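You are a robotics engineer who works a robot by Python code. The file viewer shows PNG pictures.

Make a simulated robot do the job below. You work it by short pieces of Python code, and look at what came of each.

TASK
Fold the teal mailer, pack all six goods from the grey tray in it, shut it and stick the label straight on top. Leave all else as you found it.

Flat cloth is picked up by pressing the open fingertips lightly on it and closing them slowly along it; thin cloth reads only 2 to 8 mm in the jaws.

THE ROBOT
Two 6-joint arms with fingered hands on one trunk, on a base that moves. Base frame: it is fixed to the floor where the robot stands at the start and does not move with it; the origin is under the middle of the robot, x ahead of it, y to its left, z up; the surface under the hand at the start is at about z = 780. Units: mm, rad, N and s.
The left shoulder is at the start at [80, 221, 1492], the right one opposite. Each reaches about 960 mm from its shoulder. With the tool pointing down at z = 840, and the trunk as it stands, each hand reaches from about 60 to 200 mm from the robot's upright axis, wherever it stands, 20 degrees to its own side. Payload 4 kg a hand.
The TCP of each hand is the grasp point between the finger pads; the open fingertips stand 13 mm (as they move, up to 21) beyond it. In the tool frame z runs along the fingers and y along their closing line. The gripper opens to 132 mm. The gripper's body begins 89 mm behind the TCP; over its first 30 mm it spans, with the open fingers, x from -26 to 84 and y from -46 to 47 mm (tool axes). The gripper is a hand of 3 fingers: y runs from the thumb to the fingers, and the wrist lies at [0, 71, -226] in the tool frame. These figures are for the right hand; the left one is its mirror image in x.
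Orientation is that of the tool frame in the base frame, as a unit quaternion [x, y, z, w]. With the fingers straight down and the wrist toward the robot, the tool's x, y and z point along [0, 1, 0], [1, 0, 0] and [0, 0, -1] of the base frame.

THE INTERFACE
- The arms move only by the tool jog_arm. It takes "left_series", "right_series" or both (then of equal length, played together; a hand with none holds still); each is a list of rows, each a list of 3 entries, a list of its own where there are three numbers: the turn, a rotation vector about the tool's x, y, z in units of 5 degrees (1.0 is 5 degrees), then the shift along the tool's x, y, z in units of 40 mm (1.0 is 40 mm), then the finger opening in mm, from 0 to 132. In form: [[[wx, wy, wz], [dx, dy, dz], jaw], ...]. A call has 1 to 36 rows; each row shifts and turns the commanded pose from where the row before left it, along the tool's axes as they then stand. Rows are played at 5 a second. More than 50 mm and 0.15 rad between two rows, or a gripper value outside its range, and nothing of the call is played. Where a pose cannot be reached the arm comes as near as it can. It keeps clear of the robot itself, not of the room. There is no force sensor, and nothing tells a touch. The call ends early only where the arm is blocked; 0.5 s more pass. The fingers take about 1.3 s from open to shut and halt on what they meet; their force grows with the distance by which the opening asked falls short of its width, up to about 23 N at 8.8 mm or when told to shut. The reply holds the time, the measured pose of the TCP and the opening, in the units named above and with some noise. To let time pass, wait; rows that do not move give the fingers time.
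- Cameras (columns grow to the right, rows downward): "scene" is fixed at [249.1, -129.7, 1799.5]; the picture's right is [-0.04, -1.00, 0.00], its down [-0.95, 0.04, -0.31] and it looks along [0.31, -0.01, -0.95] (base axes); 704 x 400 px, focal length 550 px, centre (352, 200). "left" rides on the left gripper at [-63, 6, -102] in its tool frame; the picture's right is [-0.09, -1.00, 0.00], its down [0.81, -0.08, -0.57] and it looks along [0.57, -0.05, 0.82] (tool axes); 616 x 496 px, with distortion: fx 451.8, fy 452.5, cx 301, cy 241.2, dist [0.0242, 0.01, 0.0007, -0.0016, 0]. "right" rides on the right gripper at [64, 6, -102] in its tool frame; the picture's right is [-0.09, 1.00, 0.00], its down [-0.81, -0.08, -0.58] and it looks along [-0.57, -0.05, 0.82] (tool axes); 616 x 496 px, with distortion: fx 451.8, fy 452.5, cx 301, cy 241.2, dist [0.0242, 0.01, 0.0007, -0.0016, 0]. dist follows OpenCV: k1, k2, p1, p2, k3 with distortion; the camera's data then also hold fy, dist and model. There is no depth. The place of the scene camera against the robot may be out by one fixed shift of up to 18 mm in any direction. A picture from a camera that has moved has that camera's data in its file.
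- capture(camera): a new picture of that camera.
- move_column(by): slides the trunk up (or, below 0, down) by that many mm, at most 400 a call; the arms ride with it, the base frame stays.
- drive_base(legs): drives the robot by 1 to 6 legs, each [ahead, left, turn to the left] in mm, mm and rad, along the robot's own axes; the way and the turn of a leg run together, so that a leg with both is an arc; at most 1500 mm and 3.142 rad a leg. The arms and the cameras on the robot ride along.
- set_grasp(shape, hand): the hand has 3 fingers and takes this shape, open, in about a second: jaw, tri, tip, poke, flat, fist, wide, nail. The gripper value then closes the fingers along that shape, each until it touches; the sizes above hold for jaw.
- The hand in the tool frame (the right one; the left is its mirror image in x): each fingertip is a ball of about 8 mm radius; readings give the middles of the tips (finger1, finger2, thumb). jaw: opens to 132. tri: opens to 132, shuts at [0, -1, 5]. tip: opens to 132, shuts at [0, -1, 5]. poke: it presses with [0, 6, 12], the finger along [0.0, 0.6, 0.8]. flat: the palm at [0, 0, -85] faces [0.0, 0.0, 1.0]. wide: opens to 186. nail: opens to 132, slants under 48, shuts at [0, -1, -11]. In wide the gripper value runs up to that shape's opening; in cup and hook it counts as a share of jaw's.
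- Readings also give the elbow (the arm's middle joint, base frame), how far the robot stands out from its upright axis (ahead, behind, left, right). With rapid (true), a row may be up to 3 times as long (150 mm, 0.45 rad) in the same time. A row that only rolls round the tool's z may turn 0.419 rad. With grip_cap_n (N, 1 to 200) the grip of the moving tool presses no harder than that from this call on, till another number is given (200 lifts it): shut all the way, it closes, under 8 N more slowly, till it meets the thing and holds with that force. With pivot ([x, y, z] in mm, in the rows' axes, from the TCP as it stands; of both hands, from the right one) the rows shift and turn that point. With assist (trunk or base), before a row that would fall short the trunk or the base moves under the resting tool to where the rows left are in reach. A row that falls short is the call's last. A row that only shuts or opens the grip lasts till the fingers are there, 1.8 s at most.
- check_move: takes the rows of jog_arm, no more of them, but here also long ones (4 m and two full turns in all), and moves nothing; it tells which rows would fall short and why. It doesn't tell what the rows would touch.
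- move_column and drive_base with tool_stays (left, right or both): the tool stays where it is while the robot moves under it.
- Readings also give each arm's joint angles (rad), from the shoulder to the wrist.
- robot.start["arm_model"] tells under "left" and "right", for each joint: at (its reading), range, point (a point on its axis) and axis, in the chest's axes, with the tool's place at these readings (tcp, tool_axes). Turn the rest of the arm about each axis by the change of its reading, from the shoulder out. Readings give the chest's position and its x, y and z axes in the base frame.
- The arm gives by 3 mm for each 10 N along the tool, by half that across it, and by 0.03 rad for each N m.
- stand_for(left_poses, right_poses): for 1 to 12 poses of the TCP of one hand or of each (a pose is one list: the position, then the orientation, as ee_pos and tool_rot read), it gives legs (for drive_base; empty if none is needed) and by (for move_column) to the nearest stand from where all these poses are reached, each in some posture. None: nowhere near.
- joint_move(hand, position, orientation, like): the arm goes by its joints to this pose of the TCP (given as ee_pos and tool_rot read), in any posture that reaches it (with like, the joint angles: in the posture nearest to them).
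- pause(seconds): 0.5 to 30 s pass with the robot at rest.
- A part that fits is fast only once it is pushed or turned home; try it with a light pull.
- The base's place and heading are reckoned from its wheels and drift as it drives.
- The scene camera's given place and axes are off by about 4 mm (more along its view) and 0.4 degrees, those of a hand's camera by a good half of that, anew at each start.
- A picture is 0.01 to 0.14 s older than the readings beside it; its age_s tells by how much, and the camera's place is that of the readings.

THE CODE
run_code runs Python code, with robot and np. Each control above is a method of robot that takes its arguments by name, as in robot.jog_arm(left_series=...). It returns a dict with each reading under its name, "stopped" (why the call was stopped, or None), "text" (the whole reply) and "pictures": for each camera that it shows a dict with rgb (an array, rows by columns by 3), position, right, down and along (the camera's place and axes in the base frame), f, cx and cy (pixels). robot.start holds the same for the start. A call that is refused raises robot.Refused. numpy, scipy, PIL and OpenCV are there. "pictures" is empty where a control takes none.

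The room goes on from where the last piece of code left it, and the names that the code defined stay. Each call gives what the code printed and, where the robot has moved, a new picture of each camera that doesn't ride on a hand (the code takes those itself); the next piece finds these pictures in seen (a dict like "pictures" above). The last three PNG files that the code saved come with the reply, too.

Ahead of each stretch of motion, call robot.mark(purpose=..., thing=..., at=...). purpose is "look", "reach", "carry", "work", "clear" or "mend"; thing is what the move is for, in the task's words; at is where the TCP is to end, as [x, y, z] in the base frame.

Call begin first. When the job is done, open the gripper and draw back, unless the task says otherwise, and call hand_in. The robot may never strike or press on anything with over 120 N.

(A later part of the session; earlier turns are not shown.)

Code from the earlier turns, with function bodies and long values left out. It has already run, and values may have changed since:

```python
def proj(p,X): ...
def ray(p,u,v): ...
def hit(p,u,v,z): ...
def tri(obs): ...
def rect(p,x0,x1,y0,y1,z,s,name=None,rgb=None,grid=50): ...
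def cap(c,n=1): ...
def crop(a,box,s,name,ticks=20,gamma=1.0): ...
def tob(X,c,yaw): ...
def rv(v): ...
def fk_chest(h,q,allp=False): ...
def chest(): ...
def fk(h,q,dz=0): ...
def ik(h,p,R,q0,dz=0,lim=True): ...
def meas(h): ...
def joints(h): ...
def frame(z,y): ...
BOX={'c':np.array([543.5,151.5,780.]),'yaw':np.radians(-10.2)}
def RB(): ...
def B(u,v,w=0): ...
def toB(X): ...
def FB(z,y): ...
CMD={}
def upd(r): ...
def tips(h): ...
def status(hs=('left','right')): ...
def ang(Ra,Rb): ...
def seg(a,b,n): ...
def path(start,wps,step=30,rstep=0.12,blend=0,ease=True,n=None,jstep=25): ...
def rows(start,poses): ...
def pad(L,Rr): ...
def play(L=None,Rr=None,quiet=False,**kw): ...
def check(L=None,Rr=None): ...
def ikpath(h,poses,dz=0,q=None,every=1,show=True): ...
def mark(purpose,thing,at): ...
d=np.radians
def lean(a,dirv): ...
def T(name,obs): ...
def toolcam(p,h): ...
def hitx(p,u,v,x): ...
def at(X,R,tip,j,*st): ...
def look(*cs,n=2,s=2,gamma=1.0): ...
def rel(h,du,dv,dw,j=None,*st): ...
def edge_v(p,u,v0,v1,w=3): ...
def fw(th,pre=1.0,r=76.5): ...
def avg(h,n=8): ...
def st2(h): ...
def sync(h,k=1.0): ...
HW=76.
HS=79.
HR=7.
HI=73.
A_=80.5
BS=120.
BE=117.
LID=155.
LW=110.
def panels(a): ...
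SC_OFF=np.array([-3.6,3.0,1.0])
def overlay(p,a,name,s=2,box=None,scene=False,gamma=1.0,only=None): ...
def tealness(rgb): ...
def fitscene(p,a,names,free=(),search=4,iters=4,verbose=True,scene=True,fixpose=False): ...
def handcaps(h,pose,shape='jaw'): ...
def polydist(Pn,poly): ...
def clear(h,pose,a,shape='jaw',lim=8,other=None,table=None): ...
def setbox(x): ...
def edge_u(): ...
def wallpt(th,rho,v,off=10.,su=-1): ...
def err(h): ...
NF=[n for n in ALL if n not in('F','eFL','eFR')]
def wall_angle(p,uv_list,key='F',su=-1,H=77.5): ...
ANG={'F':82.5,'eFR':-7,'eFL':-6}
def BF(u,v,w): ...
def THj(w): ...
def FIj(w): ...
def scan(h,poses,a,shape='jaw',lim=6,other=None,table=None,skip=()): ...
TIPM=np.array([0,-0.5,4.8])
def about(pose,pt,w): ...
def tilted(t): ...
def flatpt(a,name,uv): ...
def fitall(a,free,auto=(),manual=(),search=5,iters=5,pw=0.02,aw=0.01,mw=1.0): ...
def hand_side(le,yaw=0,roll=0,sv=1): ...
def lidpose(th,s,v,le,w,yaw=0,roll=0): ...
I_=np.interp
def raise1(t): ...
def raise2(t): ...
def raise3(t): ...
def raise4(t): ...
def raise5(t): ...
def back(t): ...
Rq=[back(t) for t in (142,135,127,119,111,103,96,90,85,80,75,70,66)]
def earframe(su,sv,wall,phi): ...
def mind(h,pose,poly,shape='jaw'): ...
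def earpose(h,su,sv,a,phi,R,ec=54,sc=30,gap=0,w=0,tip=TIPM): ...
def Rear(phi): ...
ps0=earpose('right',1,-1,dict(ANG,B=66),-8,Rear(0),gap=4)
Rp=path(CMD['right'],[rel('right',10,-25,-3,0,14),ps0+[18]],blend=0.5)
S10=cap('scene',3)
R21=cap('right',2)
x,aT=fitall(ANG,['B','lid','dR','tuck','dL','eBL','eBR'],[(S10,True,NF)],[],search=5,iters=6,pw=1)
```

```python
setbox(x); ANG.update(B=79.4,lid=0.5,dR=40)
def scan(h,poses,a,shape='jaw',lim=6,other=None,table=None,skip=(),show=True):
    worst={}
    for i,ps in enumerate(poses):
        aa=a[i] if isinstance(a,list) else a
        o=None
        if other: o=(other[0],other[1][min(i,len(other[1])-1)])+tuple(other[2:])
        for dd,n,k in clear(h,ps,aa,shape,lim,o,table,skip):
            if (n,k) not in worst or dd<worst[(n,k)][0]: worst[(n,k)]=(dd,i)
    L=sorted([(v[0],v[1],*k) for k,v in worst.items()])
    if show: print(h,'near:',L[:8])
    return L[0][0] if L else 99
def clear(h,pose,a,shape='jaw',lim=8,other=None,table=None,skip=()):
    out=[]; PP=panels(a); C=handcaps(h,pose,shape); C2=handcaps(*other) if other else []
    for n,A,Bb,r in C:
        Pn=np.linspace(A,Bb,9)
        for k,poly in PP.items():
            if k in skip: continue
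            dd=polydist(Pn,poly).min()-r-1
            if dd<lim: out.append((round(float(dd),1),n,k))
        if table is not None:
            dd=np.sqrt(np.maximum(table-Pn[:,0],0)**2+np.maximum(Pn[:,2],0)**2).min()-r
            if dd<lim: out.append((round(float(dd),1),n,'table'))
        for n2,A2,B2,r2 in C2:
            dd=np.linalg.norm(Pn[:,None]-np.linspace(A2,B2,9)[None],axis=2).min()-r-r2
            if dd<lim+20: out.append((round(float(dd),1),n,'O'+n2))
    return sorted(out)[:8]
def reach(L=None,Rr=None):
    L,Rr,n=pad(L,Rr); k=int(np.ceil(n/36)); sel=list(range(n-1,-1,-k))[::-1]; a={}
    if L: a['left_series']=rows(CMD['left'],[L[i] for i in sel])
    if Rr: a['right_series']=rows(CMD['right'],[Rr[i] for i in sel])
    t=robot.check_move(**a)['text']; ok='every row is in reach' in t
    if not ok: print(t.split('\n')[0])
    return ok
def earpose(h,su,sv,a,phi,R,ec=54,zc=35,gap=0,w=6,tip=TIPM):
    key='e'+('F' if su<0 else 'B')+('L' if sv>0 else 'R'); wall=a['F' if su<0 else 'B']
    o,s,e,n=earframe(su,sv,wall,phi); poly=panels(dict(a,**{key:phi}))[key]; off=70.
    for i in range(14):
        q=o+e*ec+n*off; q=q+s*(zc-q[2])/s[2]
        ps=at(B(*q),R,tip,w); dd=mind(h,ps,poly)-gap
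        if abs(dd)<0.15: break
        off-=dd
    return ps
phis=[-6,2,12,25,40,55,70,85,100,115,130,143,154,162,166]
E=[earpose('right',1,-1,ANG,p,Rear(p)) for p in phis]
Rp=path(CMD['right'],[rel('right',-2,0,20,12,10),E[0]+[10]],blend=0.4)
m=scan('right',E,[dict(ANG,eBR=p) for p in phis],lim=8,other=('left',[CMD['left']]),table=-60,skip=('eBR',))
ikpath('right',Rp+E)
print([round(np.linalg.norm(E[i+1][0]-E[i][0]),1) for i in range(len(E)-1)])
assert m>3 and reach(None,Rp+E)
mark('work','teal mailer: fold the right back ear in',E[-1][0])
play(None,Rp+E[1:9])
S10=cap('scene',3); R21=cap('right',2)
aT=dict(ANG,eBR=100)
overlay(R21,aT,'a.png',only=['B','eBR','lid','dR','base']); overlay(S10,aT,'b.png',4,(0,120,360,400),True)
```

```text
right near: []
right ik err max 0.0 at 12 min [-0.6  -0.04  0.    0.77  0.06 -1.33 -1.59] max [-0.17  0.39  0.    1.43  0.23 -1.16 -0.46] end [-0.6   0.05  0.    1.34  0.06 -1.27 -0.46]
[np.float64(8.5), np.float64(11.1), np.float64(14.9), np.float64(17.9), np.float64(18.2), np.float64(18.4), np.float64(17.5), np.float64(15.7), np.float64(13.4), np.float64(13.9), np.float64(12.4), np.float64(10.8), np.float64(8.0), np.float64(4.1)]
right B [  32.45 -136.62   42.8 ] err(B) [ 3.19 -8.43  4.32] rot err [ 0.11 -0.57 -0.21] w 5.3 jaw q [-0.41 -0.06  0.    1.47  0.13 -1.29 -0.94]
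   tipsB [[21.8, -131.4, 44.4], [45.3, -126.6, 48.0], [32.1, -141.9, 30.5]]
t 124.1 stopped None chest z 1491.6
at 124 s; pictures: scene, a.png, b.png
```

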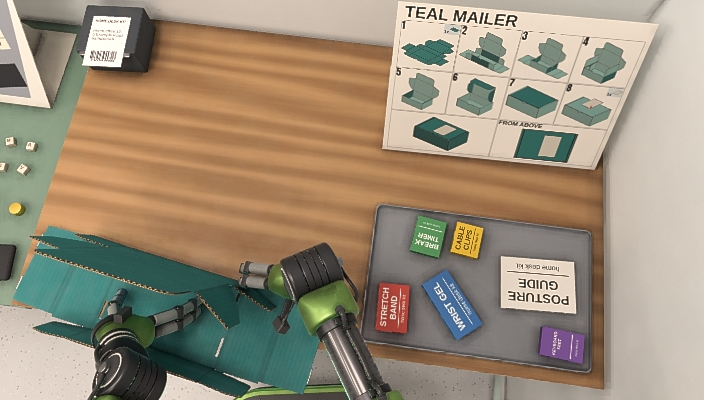

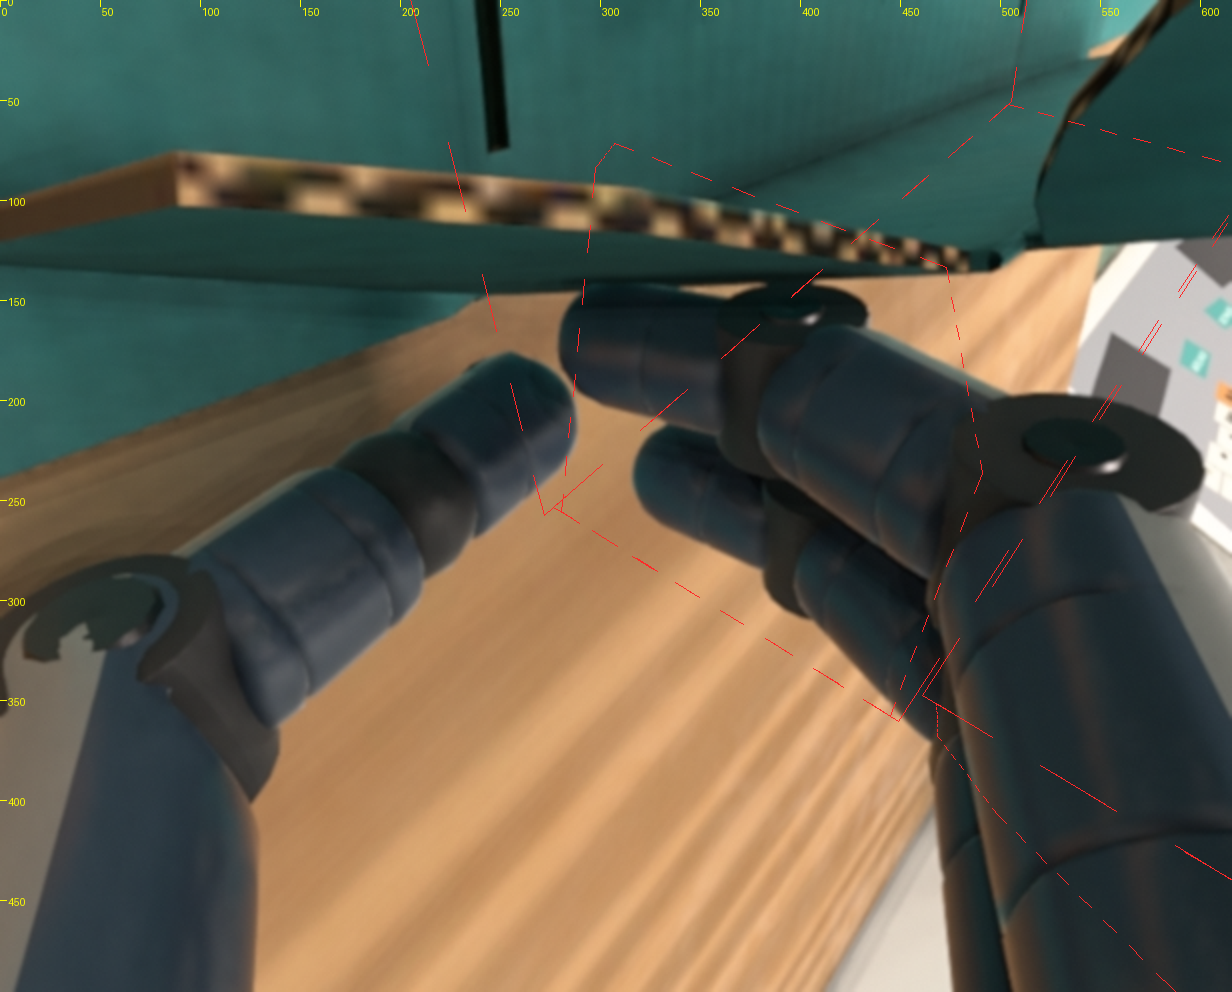

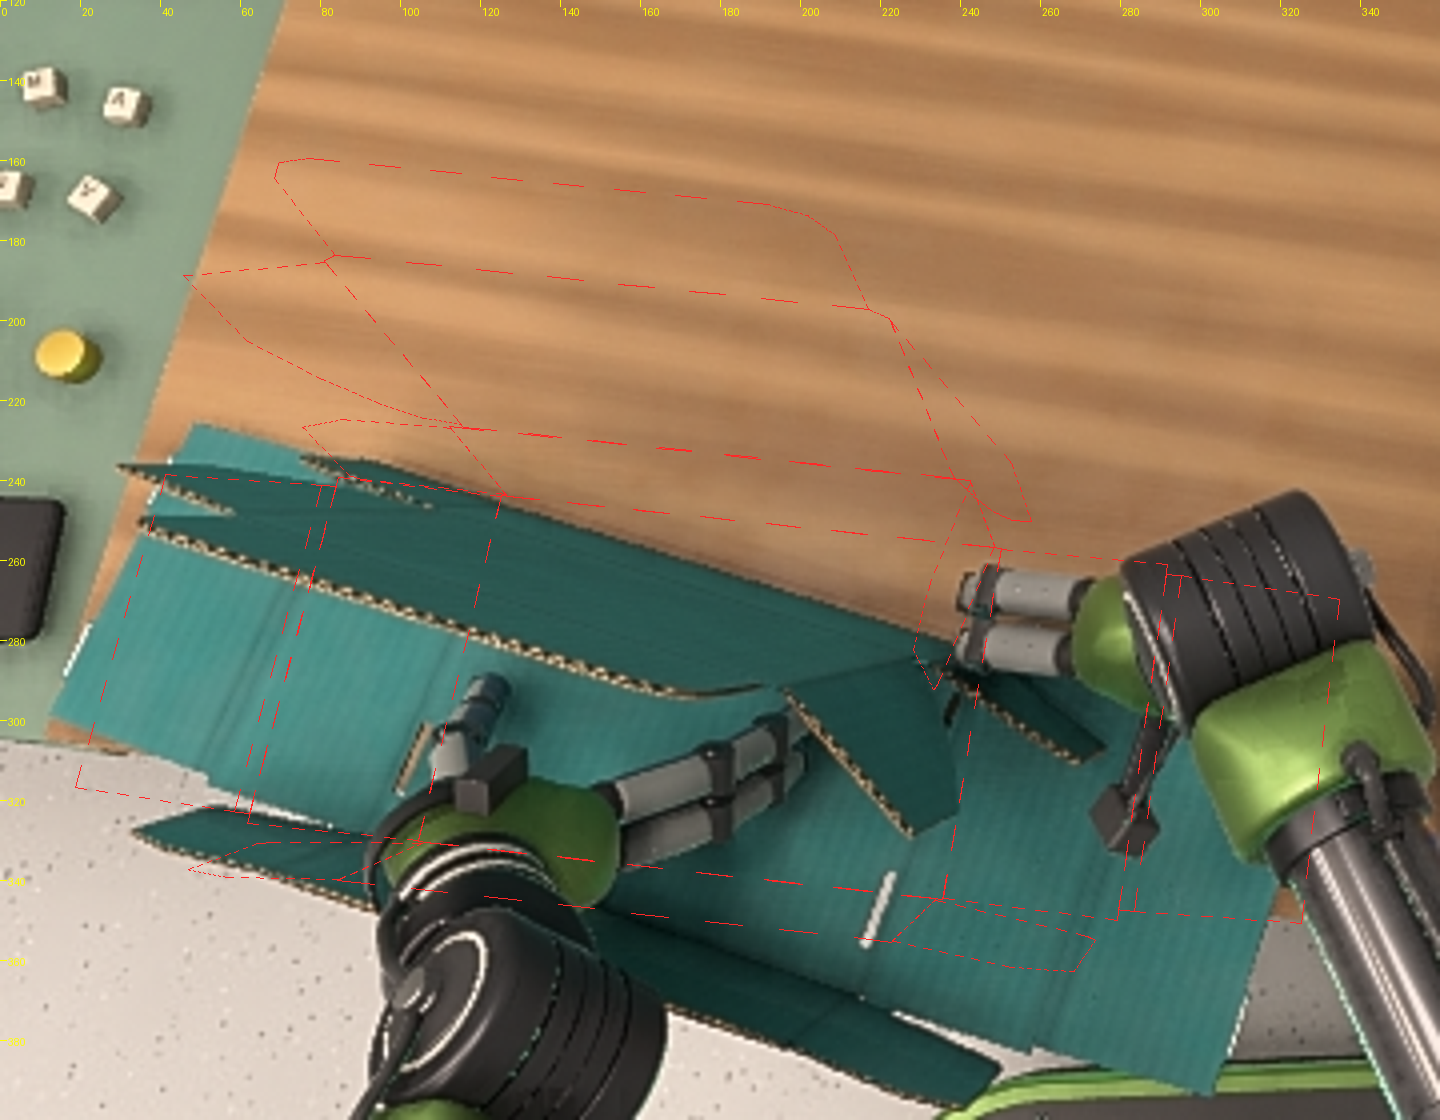

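```python
import datetime, inspect
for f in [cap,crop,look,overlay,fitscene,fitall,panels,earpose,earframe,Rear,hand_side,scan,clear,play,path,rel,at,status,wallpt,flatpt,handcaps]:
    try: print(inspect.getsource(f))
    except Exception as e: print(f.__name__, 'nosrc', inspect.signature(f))
print(ANG, BOX)
```

```text
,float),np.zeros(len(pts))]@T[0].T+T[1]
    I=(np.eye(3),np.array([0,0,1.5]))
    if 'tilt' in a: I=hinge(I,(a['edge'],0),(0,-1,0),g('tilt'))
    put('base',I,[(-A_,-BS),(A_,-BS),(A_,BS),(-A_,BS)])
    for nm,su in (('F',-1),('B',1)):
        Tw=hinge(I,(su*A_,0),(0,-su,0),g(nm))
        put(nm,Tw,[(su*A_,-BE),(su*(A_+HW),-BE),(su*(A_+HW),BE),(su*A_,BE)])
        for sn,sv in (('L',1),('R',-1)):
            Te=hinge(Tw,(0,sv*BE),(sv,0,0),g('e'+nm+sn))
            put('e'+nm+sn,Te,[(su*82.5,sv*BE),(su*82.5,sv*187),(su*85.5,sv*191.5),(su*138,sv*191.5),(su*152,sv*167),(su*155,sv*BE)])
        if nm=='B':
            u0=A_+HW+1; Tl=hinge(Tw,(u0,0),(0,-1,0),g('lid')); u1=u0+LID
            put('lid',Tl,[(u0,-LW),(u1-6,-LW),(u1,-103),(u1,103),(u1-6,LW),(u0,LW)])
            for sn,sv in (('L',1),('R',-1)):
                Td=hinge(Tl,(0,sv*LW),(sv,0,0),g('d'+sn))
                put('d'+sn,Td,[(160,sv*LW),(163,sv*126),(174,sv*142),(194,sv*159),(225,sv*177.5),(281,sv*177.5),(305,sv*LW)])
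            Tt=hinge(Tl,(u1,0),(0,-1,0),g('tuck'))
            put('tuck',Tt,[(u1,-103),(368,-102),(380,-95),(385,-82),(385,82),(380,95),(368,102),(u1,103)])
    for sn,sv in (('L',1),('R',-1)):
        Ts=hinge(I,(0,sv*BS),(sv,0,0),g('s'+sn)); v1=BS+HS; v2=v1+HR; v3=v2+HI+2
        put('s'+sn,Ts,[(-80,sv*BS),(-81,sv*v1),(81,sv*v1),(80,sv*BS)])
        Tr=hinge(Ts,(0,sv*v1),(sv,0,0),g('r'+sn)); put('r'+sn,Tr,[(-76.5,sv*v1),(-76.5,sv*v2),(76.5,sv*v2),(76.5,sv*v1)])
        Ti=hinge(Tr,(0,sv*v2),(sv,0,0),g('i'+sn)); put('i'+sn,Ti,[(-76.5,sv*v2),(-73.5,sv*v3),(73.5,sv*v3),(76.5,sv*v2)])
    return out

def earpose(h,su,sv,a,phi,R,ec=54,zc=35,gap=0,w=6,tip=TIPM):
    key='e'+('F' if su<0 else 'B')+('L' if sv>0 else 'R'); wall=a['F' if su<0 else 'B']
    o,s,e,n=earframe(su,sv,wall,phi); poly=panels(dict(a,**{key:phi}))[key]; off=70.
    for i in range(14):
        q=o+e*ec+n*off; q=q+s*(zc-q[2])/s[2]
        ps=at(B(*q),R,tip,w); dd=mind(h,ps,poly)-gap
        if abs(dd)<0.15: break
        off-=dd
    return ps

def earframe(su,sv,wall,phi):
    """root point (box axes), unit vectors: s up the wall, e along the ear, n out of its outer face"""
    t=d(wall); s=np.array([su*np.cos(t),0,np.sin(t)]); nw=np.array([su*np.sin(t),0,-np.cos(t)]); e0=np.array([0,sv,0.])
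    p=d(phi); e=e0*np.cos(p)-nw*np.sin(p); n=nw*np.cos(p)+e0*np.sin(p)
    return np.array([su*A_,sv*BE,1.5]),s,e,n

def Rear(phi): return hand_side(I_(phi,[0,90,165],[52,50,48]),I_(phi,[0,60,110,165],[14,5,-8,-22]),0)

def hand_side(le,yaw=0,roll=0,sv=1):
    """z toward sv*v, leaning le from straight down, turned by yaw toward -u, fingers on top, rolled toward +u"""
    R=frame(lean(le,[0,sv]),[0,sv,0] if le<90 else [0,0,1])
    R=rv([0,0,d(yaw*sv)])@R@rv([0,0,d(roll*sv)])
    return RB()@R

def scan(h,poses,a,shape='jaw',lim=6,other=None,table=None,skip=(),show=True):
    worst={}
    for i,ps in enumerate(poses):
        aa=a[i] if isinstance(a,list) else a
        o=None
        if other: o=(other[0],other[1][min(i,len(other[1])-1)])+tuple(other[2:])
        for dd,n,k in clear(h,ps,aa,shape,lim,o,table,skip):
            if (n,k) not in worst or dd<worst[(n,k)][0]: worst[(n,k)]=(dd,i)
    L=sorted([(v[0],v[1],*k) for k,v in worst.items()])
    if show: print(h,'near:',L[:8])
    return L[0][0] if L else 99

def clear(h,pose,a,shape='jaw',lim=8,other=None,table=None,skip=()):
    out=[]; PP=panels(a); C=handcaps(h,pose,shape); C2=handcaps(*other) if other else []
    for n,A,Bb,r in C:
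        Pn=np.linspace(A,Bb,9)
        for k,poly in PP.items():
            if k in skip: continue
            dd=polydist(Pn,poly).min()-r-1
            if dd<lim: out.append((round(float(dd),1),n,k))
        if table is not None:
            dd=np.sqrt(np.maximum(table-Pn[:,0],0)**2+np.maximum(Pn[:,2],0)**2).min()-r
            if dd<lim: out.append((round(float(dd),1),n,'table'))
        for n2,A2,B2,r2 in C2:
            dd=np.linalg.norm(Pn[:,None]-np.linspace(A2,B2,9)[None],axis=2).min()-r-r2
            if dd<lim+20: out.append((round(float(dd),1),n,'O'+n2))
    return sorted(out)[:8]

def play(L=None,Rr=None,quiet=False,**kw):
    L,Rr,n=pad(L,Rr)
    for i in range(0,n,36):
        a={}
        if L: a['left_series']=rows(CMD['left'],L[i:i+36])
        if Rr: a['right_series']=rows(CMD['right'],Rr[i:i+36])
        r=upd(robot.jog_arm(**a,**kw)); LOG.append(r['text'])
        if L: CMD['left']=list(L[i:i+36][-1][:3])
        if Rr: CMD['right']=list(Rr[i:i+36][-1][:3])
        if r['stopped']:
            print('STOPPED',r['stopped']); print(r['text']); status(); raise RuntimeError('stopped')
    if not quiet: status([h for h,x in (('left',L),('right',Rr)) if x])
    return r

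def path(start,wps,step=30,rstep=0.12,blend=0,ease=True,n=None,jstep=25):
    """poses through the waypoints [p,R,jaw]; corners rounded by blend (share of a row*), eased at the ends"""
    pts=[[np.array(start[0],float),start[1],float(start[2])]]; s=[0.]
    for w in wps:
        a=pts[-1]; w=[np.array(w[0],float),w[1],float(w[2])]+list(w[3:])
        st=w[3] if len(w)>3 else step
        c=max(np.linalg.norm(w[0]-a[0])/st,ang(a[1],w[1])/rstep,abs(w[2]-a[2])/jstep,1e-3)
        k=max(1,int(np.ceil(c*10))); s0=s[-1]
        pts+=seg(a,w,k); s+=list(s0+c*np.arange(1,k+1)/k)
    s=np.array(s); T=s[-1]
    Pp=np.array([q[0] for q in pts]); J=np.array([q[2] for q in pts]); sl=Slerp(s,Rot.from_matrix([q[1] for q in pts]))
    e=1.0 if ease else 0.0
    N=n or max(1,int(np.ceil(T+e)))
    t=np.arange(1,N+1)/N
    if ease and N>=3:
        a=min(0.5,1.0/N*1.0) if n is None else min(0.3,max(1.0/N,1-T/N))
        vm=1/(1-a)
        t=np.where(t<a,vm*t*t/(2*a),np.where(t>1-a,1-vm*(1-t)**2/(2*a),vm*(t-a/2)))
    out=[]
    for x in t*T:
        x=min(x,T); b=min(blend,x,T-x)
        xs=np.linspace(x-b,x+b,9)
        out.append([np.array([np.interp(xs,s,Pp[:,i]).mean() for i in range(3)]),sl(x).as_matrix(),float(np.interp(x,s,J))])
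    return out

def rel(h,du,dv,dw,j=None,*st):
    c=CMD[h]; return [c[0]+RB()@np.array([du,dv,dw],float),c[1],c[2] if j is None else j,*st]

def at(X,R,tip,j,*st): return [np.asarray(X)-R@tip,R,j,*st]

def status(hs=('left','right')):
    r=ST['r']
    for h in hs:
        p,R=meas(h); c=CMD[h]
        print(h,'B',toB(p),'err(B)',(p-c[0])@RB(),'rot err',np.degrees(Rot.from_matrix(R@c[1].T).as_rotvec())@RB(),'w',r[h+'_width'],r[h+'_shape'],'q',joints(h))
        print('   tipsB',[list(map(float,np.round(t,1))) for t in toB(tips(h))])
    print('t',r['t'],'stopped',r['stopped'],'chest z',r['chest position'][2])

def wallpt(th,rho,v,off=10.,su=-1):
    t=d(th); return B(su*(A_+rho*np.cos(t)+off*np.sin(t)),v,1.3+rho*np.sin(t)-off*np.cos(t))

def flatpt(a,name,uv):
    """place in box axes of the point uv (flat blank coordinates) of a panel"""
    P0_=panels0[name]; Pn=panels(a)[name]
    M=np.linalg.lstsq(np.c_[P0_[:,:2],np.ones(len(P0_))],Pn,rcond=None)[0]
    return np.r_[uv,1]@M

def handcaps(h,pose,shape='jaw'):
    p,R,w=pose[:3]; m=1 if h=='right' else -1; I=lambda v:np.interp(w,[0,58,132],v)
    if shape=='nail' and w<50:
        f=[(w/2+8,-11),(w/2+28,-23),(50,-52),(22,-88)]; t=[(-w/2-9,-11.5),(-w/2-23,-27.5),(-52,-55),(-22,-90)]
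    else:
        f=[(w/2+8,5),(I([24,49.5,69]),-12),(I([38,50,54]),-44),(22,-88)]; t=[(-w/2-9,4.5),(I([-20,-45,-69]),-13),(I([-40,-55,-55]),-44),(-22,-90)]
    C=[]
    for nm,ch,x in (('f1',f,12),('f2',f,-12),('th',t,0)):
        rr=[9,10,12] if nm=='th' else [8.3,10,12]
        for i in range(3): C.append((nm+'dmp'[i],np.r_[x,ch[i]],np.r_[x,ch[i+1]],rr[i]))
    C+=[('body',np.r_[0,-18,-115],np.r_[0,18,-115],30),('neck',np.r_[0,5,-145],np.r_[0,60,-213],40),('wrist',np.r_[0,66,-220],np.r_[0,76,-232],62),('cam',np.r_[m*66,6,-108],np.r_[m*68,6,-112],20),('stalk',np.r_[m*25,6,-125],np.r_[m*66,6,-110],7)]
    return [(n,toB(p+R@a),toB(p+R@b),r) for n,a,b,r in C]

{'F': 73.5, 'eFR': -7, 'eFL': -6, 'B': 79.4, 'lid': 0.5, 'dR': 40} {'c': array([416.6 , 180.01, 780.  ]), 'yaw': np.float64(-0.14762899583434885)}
at 124 s; pictures: none, as the robot has not moved
```

```python
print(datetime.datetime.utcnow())
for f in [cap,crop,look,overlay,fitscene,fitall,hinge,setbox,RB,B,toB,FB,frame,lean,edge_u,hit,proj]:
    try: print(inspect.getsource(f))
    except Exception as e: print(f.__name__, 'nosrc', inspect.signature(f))
print(A_,BS,BE,HW,HS,HR,HI,LID,LW,SC_OFF)
status()
```

```text
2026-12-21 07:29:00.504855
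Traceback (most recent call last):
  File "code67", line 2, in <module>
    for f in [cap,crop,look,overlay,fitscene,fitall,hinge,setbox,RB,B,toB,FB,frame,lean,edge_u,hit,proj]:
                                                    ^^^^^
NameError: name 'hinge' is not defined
at 124 s; pictures: none, as the robot has not moved
```

```python
from PIL import Image
pS=robot.capture(camera='scene')['pictures']['scene']
pR=robot.capture(camera='right')['pictures']['right']
pL=robot.capture(camera='left')['pictures']['left']
Image.fromarray(pS['rgb']).resize((1408,800),Image.LANCZOS).save('s.png')
Image.fromarray(pR['rgb']).resize((1232,992),Image.LANCZOS).save('r.png')
Image.fromarray(pL['rgb']).save('l.png')
```

```text
at 124 s; pictures: s.png, r.png, l.png
```

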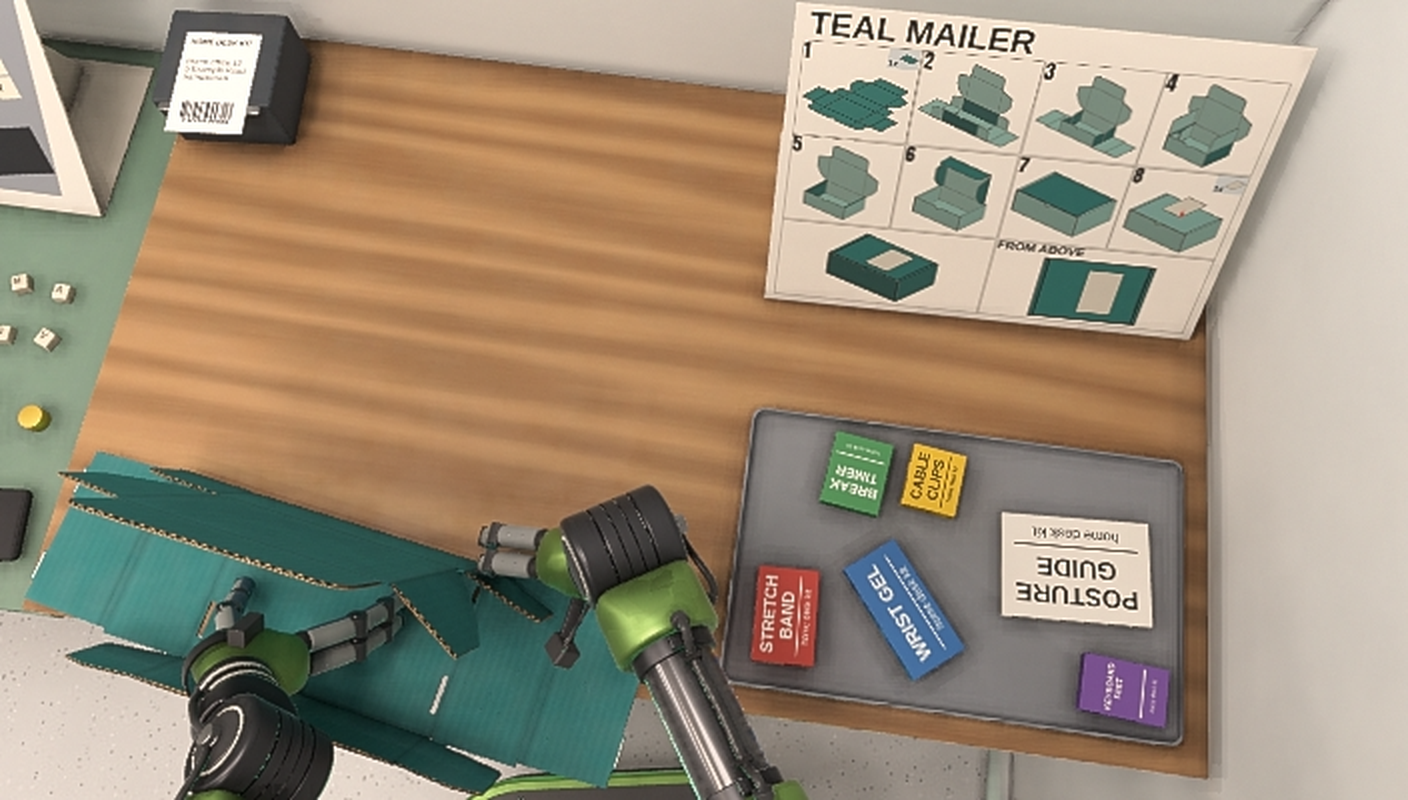

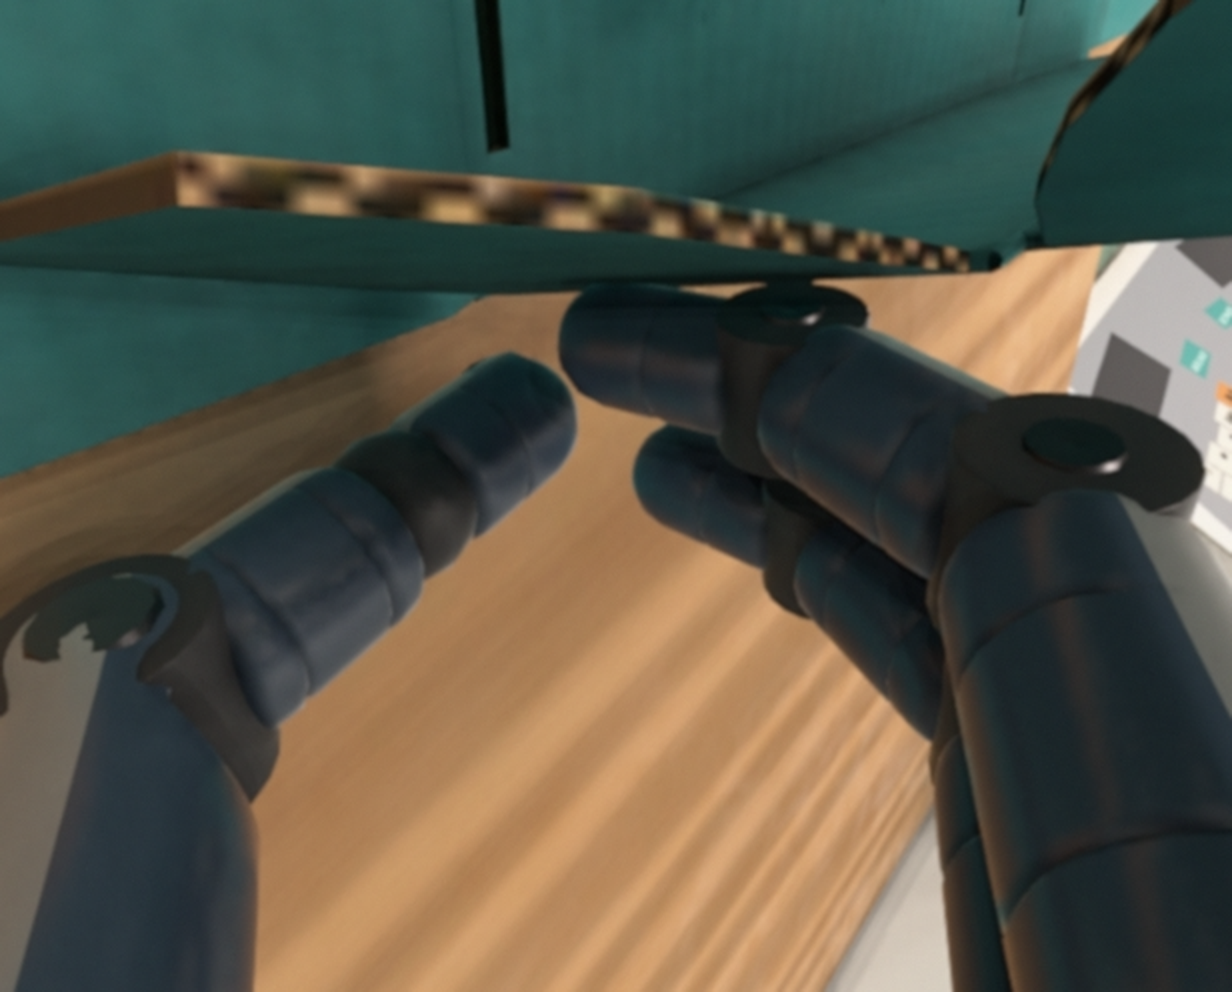

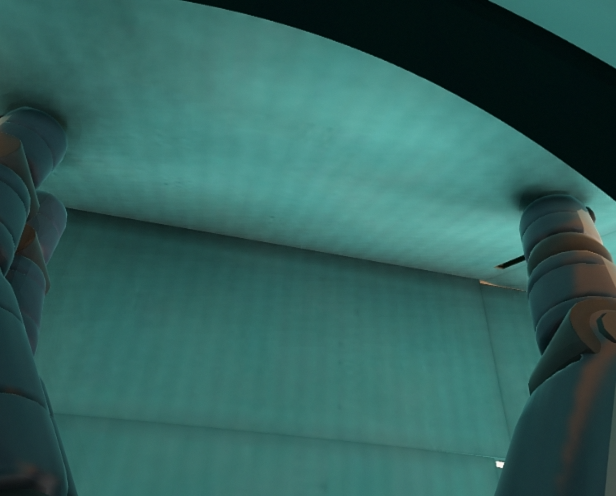

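```python
print(A_,BS,BE,HW,HS,HR,HI,LID,LW,SC_OFF)
status()
```

```text
80.5 120.0 117.0 76.0 79.0 7.0 73.0 155.0 110.0 [-3.6  3.   1. ]
left B [-20.2   26.41  19.1 ] err(B) [-2.49 -0.81  9.9 ] rot err [-1.39 -0.15 -0.72] w 130.8 jaw q [-0.23 -0.43  0.    1.67 -0.89 -0.9  -0.83]
   tipsB [[-29.5, -41.7, 12.3], [-11.6, -48.3, 26.7], [-13.6, 99.8, 10.2]]
right B [  32.45 -136.62   42.8 ] err(B) [ 3.19 -8.43  4.32] rot err [ 0.11 -0.57 -0.21] w 5.3 jaw q [-0.41 -0.06  0.    1.47  0.13 -1.29 -0.94]
   tipsB [[21.8, -131.4, 44.4], [45.3, -126.6, 48.0], [32.1, -141.9, 30.5]]
t 124.1 stopped None chest z 1491.6
at 124 s; pictures: none, as the robot has not moved
```

```python
S=cap('scene',3); PR=cap('right',2); PL=cap('left',2)
OLD=dict(BOX)
# corners seen in the scene picture (2x px)
for nm,px in [('iL back',(97,452)),('iL front',(27,598)),('iR front',(606,788))]:
    print(nm,hit(S,px[0]/2,px[1]/2,783)-SC_OFF)
crop(S,(0,210,360,400),4,'a.png',20,0.7)
```

```text
iL back [555.15 436.78 782.  ]
iL front [418.   483.04 782.  ]
iR front [231.31 -46.25 782.  ]
at 124 s; pictures: a.png
```

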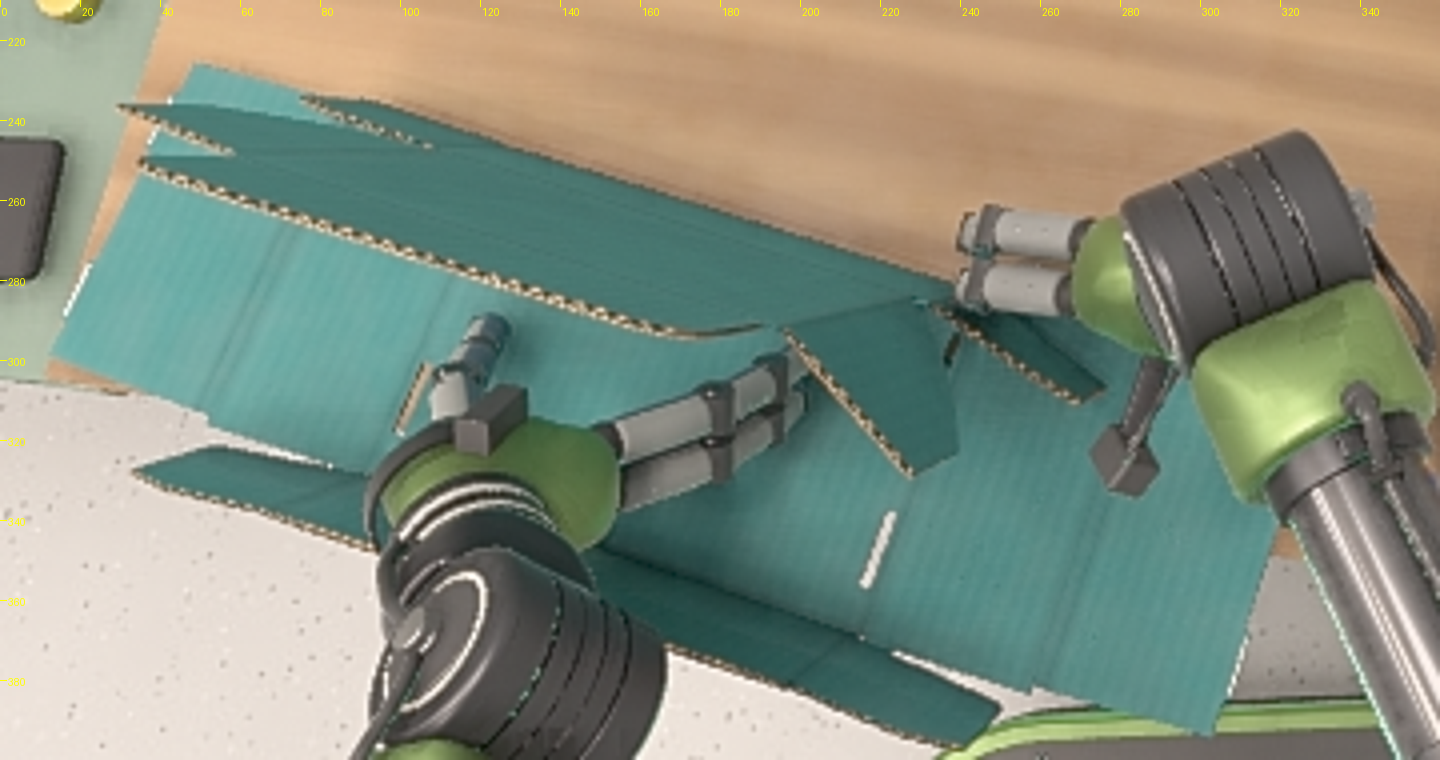

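```python
setbox([393,200,-19.5])
man=[(S,True,'iL',(73.5,281),(48.5,225.5)),(S,True,'iL',(-73.5,281),(12,298)),(S,True,'iR',(-73.5,-281),(303,393.5)),(S,True,'sR',(-81,-199),(257.5,383)),(S,True,'sL',(-81,199),(52,316)),
(S,True,'eFL',(-138,191.5),(33,328)),(S,True,'dL',(281,177.5),(29.5,236)),(S,True,'dR',(281,-177.5),(228,329)),(S,True,'dR',(225,-177.5),(239,322)),(S,True,'eBR',(138,-191.5),(269,311)),(S,True,'eBR',(85.5,-191.5),(276,306.5)),(S,True,'eBL',(138,191.5),(75,234)),(S,True,'base',(-42,-114),(219.5,347)),(S,True,'eFR',(-84,-190),(250,387))]
a=dict(ANG); a.update(B=100,eBR=20,eBL=0,dL=0)
x,aa=fitall(a,['F','B','lid','dR','eBR','eFR','eFL','eBL'],manual=man)
setbox(x); overlay(S,aa,'a.png',4,(0,210,360,400),True,0.7); overlay(PR,aa,'b.png',2,gamma=0.7); overlay(PL,aa,'c.png',2,gamma=0.7)
print(edge_u()); status()
```

```text
fit [395.  196.  -19.2] {'F': 52.5, 'B': 104.8, 'lid': -0.6, 'dR': 40.3, 'eBR': 20.8, 'eFR': -8.3, 'eFL': 10.1, 'eBL': -1.0} n 0 rms 0.08 manual [ 0.1 -0.3  0.3  1.1 -0.6 -0.5 -0.8 -0.1 -1.   0.2 -0.1 -0.   1.3  0.1  0.4 -0.1 -0.1  1.4  0.2 -0.4 -0.4  0.3  0.7  0.1 -0.  -0.5 -0.1 -0. ]
-36.853922970946314
left B [ 1.08 13.65 19.1 ] err(B) [-2.29 -1.26  9.9 ] rot err [-1.33 -0.4  -0.72] w 130.8 jaw q [-0.23 -0.43  0.    1.67 -0.89 -0.9  -0.83]
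   tipsB [[4.6, -55.0, 12.3], [23.5, -58.2, 26.7], [-6.1, 86.9, 10.2]]
right B [  83.23 -136.69   42.8 ] err(B) [ 4.71 -7.69  4.32] rot err [ 0.21 -0.54 -0.21] w 5.3 jaw q [-0.41 -0.06  0.    1.47  0.13 -1.29 -0.94]
   tipsB [[71.8, -133.5, 44.4], [94.0, -124.5, 48.0], [83.8, -141.9, 30.5]]
t 124.1 stopped None chest z 1491.6
at 124 s; pictures: a.png, b.png, c.png
```

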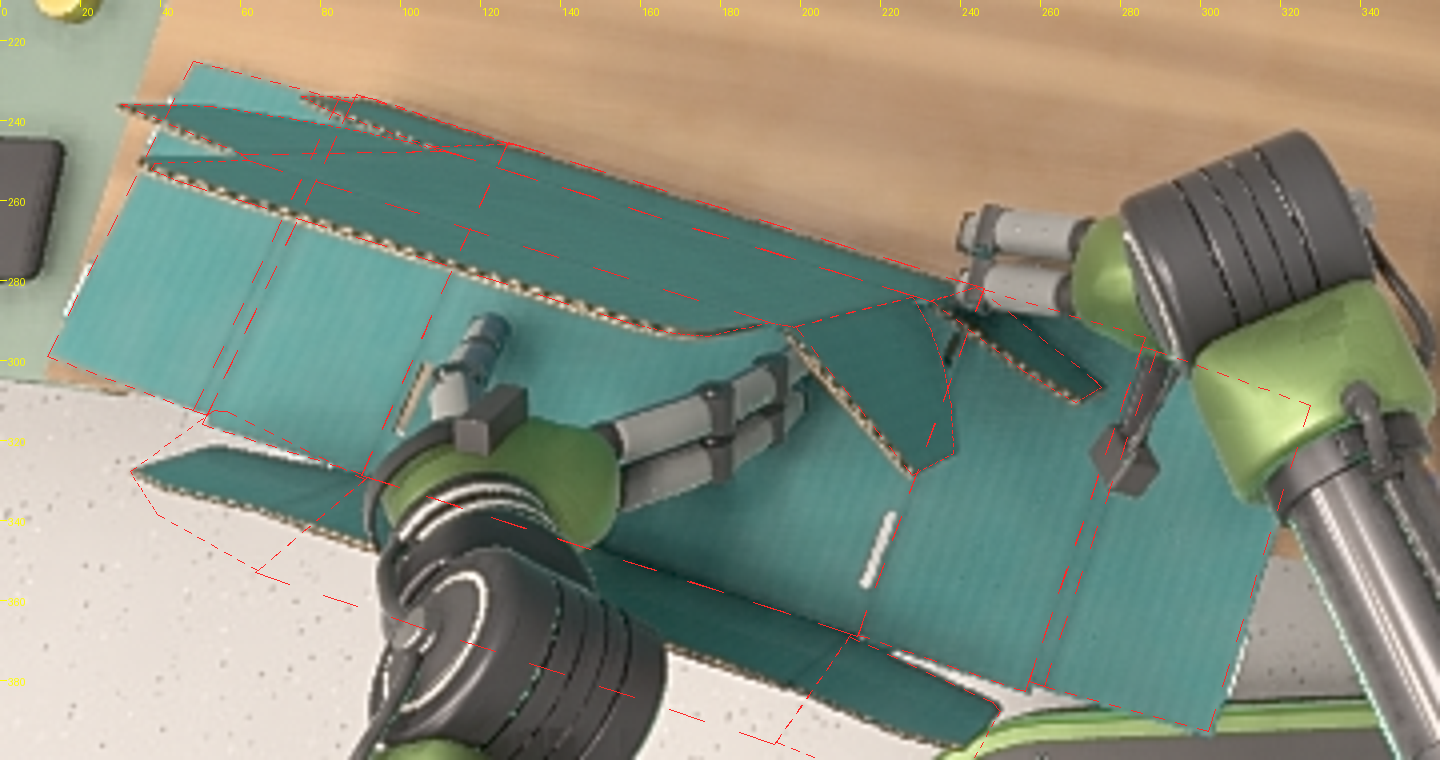

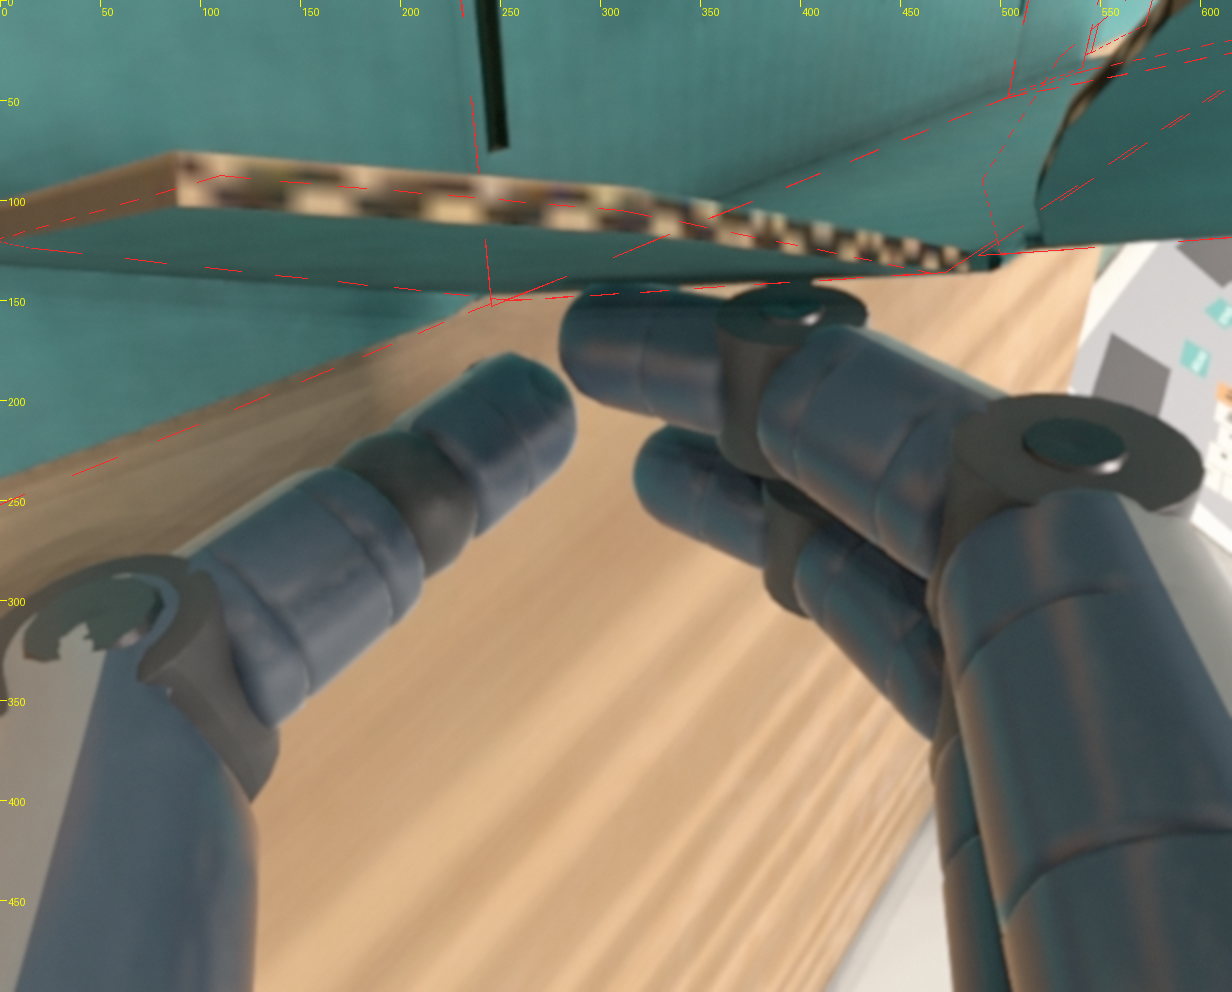

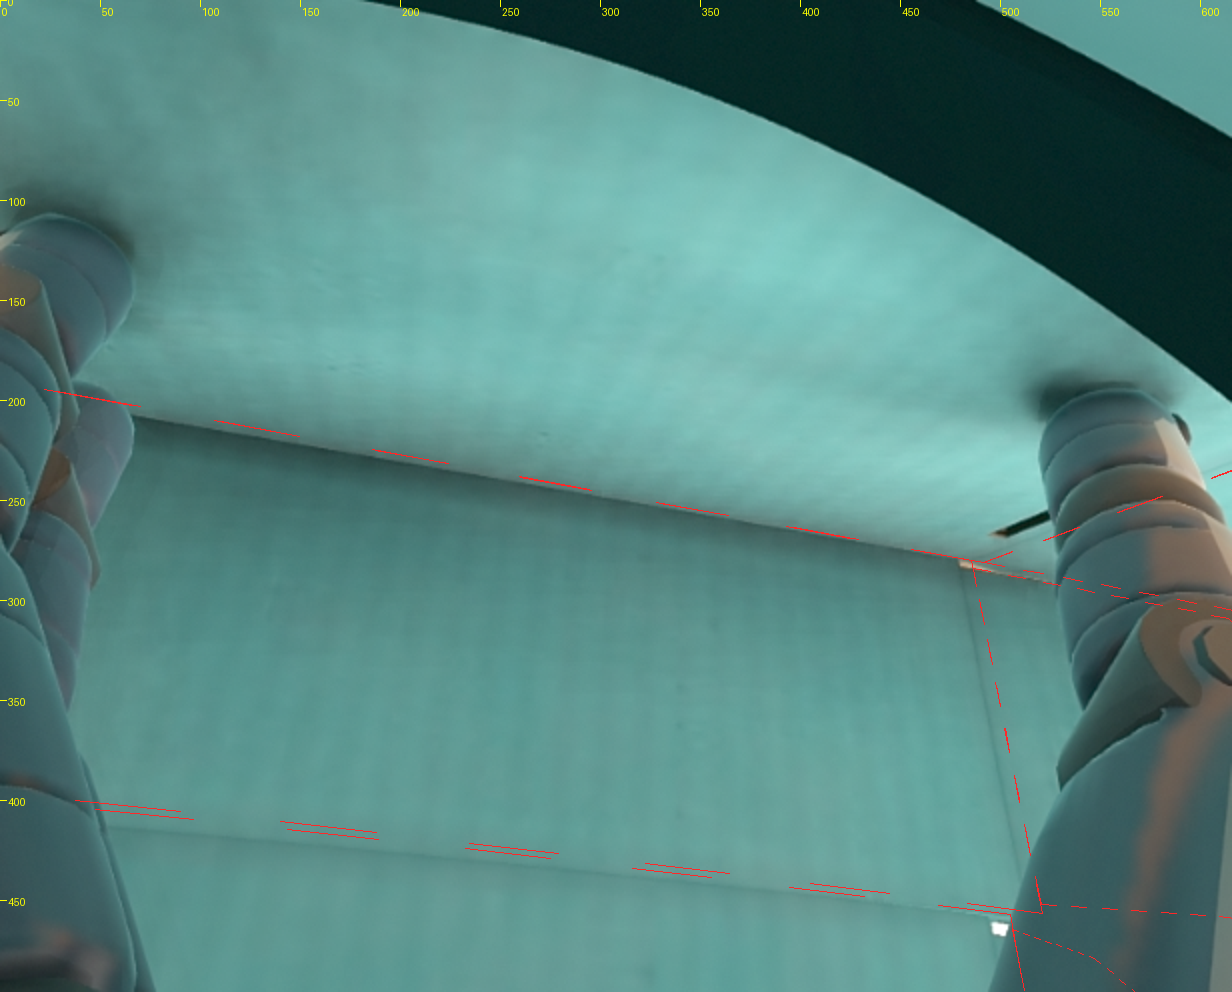

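```python
ANG.update(F=74,eFR=-7,eFL=-6,B=104.8,lid=0,dR=40,eBR=21,eBL=0)
overlay(S,ANG,'a.png',4,(0,210,360,400),True,0.7)
def contact(h,ps,a,key):
    poly=panels(a)[key]; best=(99,)
    for n,A,Bb,r in handcaps(h,ps):
        Pn=np.linspace(A,Bb,13); dd=polydist(Pn,poly)-r-1; i=dd.argmin()
        if dd[i]<best[0]: best=(round(float(dd[i]),1),n,np.round(Pn[i],0))
    return best
def tipsB(ps):
    w=ps[2]; return np.round(toB(ps[0]+np.array([[12,w/2+8,5],[-12,w/2+8,5],[0,-w/2-9,4.5]])@ps[1].T),0).tolist()
LH=('left',[[meas('left')[0],meas('left')[1],131]])
for phi,le,yw,zc in [(25,40,5,22),(45,40,0,22),(70,42,-5,24),(90,45,-8,26),(110,48,-12,28),(130,50,-16,30),(145,50,-20,30),(155,50,-22,30)]:
    a=dict(ANG,B=84 if phi<100 else 78,eBR=phi)
    ps=earpose('right',1,-1,a,phi,hand_side(le,yw,0),ec=58 if phi<100 else 52,zc=zc)
    print(phi,np.round(toB(ps[0])),contact('right',ps,a,'eBR'),tipsB(ps)); scan('right',[ps],a,lim=10,other=LH,skip=('eBR',))
print(clear('left',LH[1][0],dict(ANG,B=80,eBR=130),lim=15))
```

```text
25 [  85. -185.   26.] (0.0, 'f1m', array([  72., -173.,   52.])) [[72.0, -174.0, 29.0], [96.0, -172.0, 29.0], [85.0, -191.0, 15.0]]
right near: [(4.1, 0, 'thd', 'sR'), (7.8, 0, 'thd', 'rR')]
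45 [  62. -181.   26.] (0.0, 'f1m', array([  50., -168.,   52.])) [[50.0, -169.0, 29.0], [74.0, -169.0, 29.0], [62.0, -187.0, 15.0]]
right near: [(3.3, 0, 'thd', 'sR'), (6.4, 0, 'thd', 'rR'), (8.7, 0, 'thd', 'iR'), (8.9, 0, 'thm', 'iR'), (9.0, 0, 'thm', 'rR')]
70 [  36. -163.   28.] (0.0, 'f1m', array([  26., -151.,   55.])) [[26.0, -151.0, 32.0], [49.0, -153.0, 32.0], [36.0, -169.0, 17.0]]
right near: [(5.0, 0, 'thd', 'sR'), (9.9, 0, 'thm', 'sR')]
90 [  24. -140.   30.] (0.0, 'f1m', array([  14., -128.,   57.])) [[14.0, -127.0, 34.0], [38.0, -130.0, 34.0], [24.0, -145.0, 18.0]]
right near: [(6.6, 0, 'thd', 'sR')]
110 [  29. -119.   32.] (0.0, 'f2d', array([  43., -111.,   36.])) [[20.0, -106.0, 36.0], [43.0, -111.0, 36.0], [28.0, -124.0, 20.0]]
right near: [(8.2, 0, 'thd', 'sR'), (8.6, 0, 'thd', 'base')]
130 [  32. -102.   33.] (0.0, 'f2d', array([ 46., -95.,  39.])) [[23.0, -88.0, 39.0], [46.0, -95.0, 39.0], [31.0, -106.0, 21.0]]
right near: [(9.9, 0, 'thd', 'base'), (16.7, 0, 'f1d', 'Of1d'), (18.5, 0, 'f1d', 'Of1m'), (24.7, 0, 'f1m', 'Of1m'), (25.3, 0, 'f1d', 'Of2d'), (26.4, 0, 'f1m', 'Of1d'), (26.5, 0, 'f1d', 'Of2m'), (28.9, 0, 'f2d', 'Of1d')]
145 [ 38. -89.  33.] (-0.0, 'f2d', array([ 53., -83.,  39.])) [[30.0, -75.0, 39.0], [53.0, -83.0, 39.0], [36.0, -93.0, 21.0]]
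right near: [(5.9, 0, 'f1d', 'Of1d'), (9.6, 0, 'f1d', 'Of1m'), (9.9, 0, 'thd', 'base'), (16.4, 0, 'f1m', 'Of1m'), (18.1, 0, 'f1m', 'Of1d'), (21.5, 0, 'thd', 'Of1d'), (22.3, 0, 'f1d', 'Of2d'), (23.9, 0, 'f1d', 'Of2m')]
155 [ 43. -82.  33.] (-0.0, 'f2d', array([ 59., -76.,  39.])) [[36.0, -67.0, 39.0], [59.0, -76.0, 39.0], [42.0, -86.0, 21.0]]
right near: [(3.3, 0, 'f1d', 'Of1d'), (8.8, 0, 'f1d', 'Of1m'), (9.9, 0, 'thd', 'base'), (14.9, 0, 'f1m', 'Of1m'), (16.6, 0, 'f1m', 'Of1d'), (17.0, 0, 'thd', 'Of1d'), (24.6, 0, 'f1d', 'Of2d'), (24.7, 0, 'f2d', 'Of1d')]
[(-7.9, 'cam', 'F'), (-1.1, 'thd', 'base'), (1.1, 'stalk', 'F'), (2.2, 'f2d', 'base'), (3.2, 'f1d', 'eBR'), (11.7, 'f1m', 'eBR'), (12.6, 'thm', 'base'), (13.1, 'f2d', 'eBR')]
at 124 s; pictures: a.png
```

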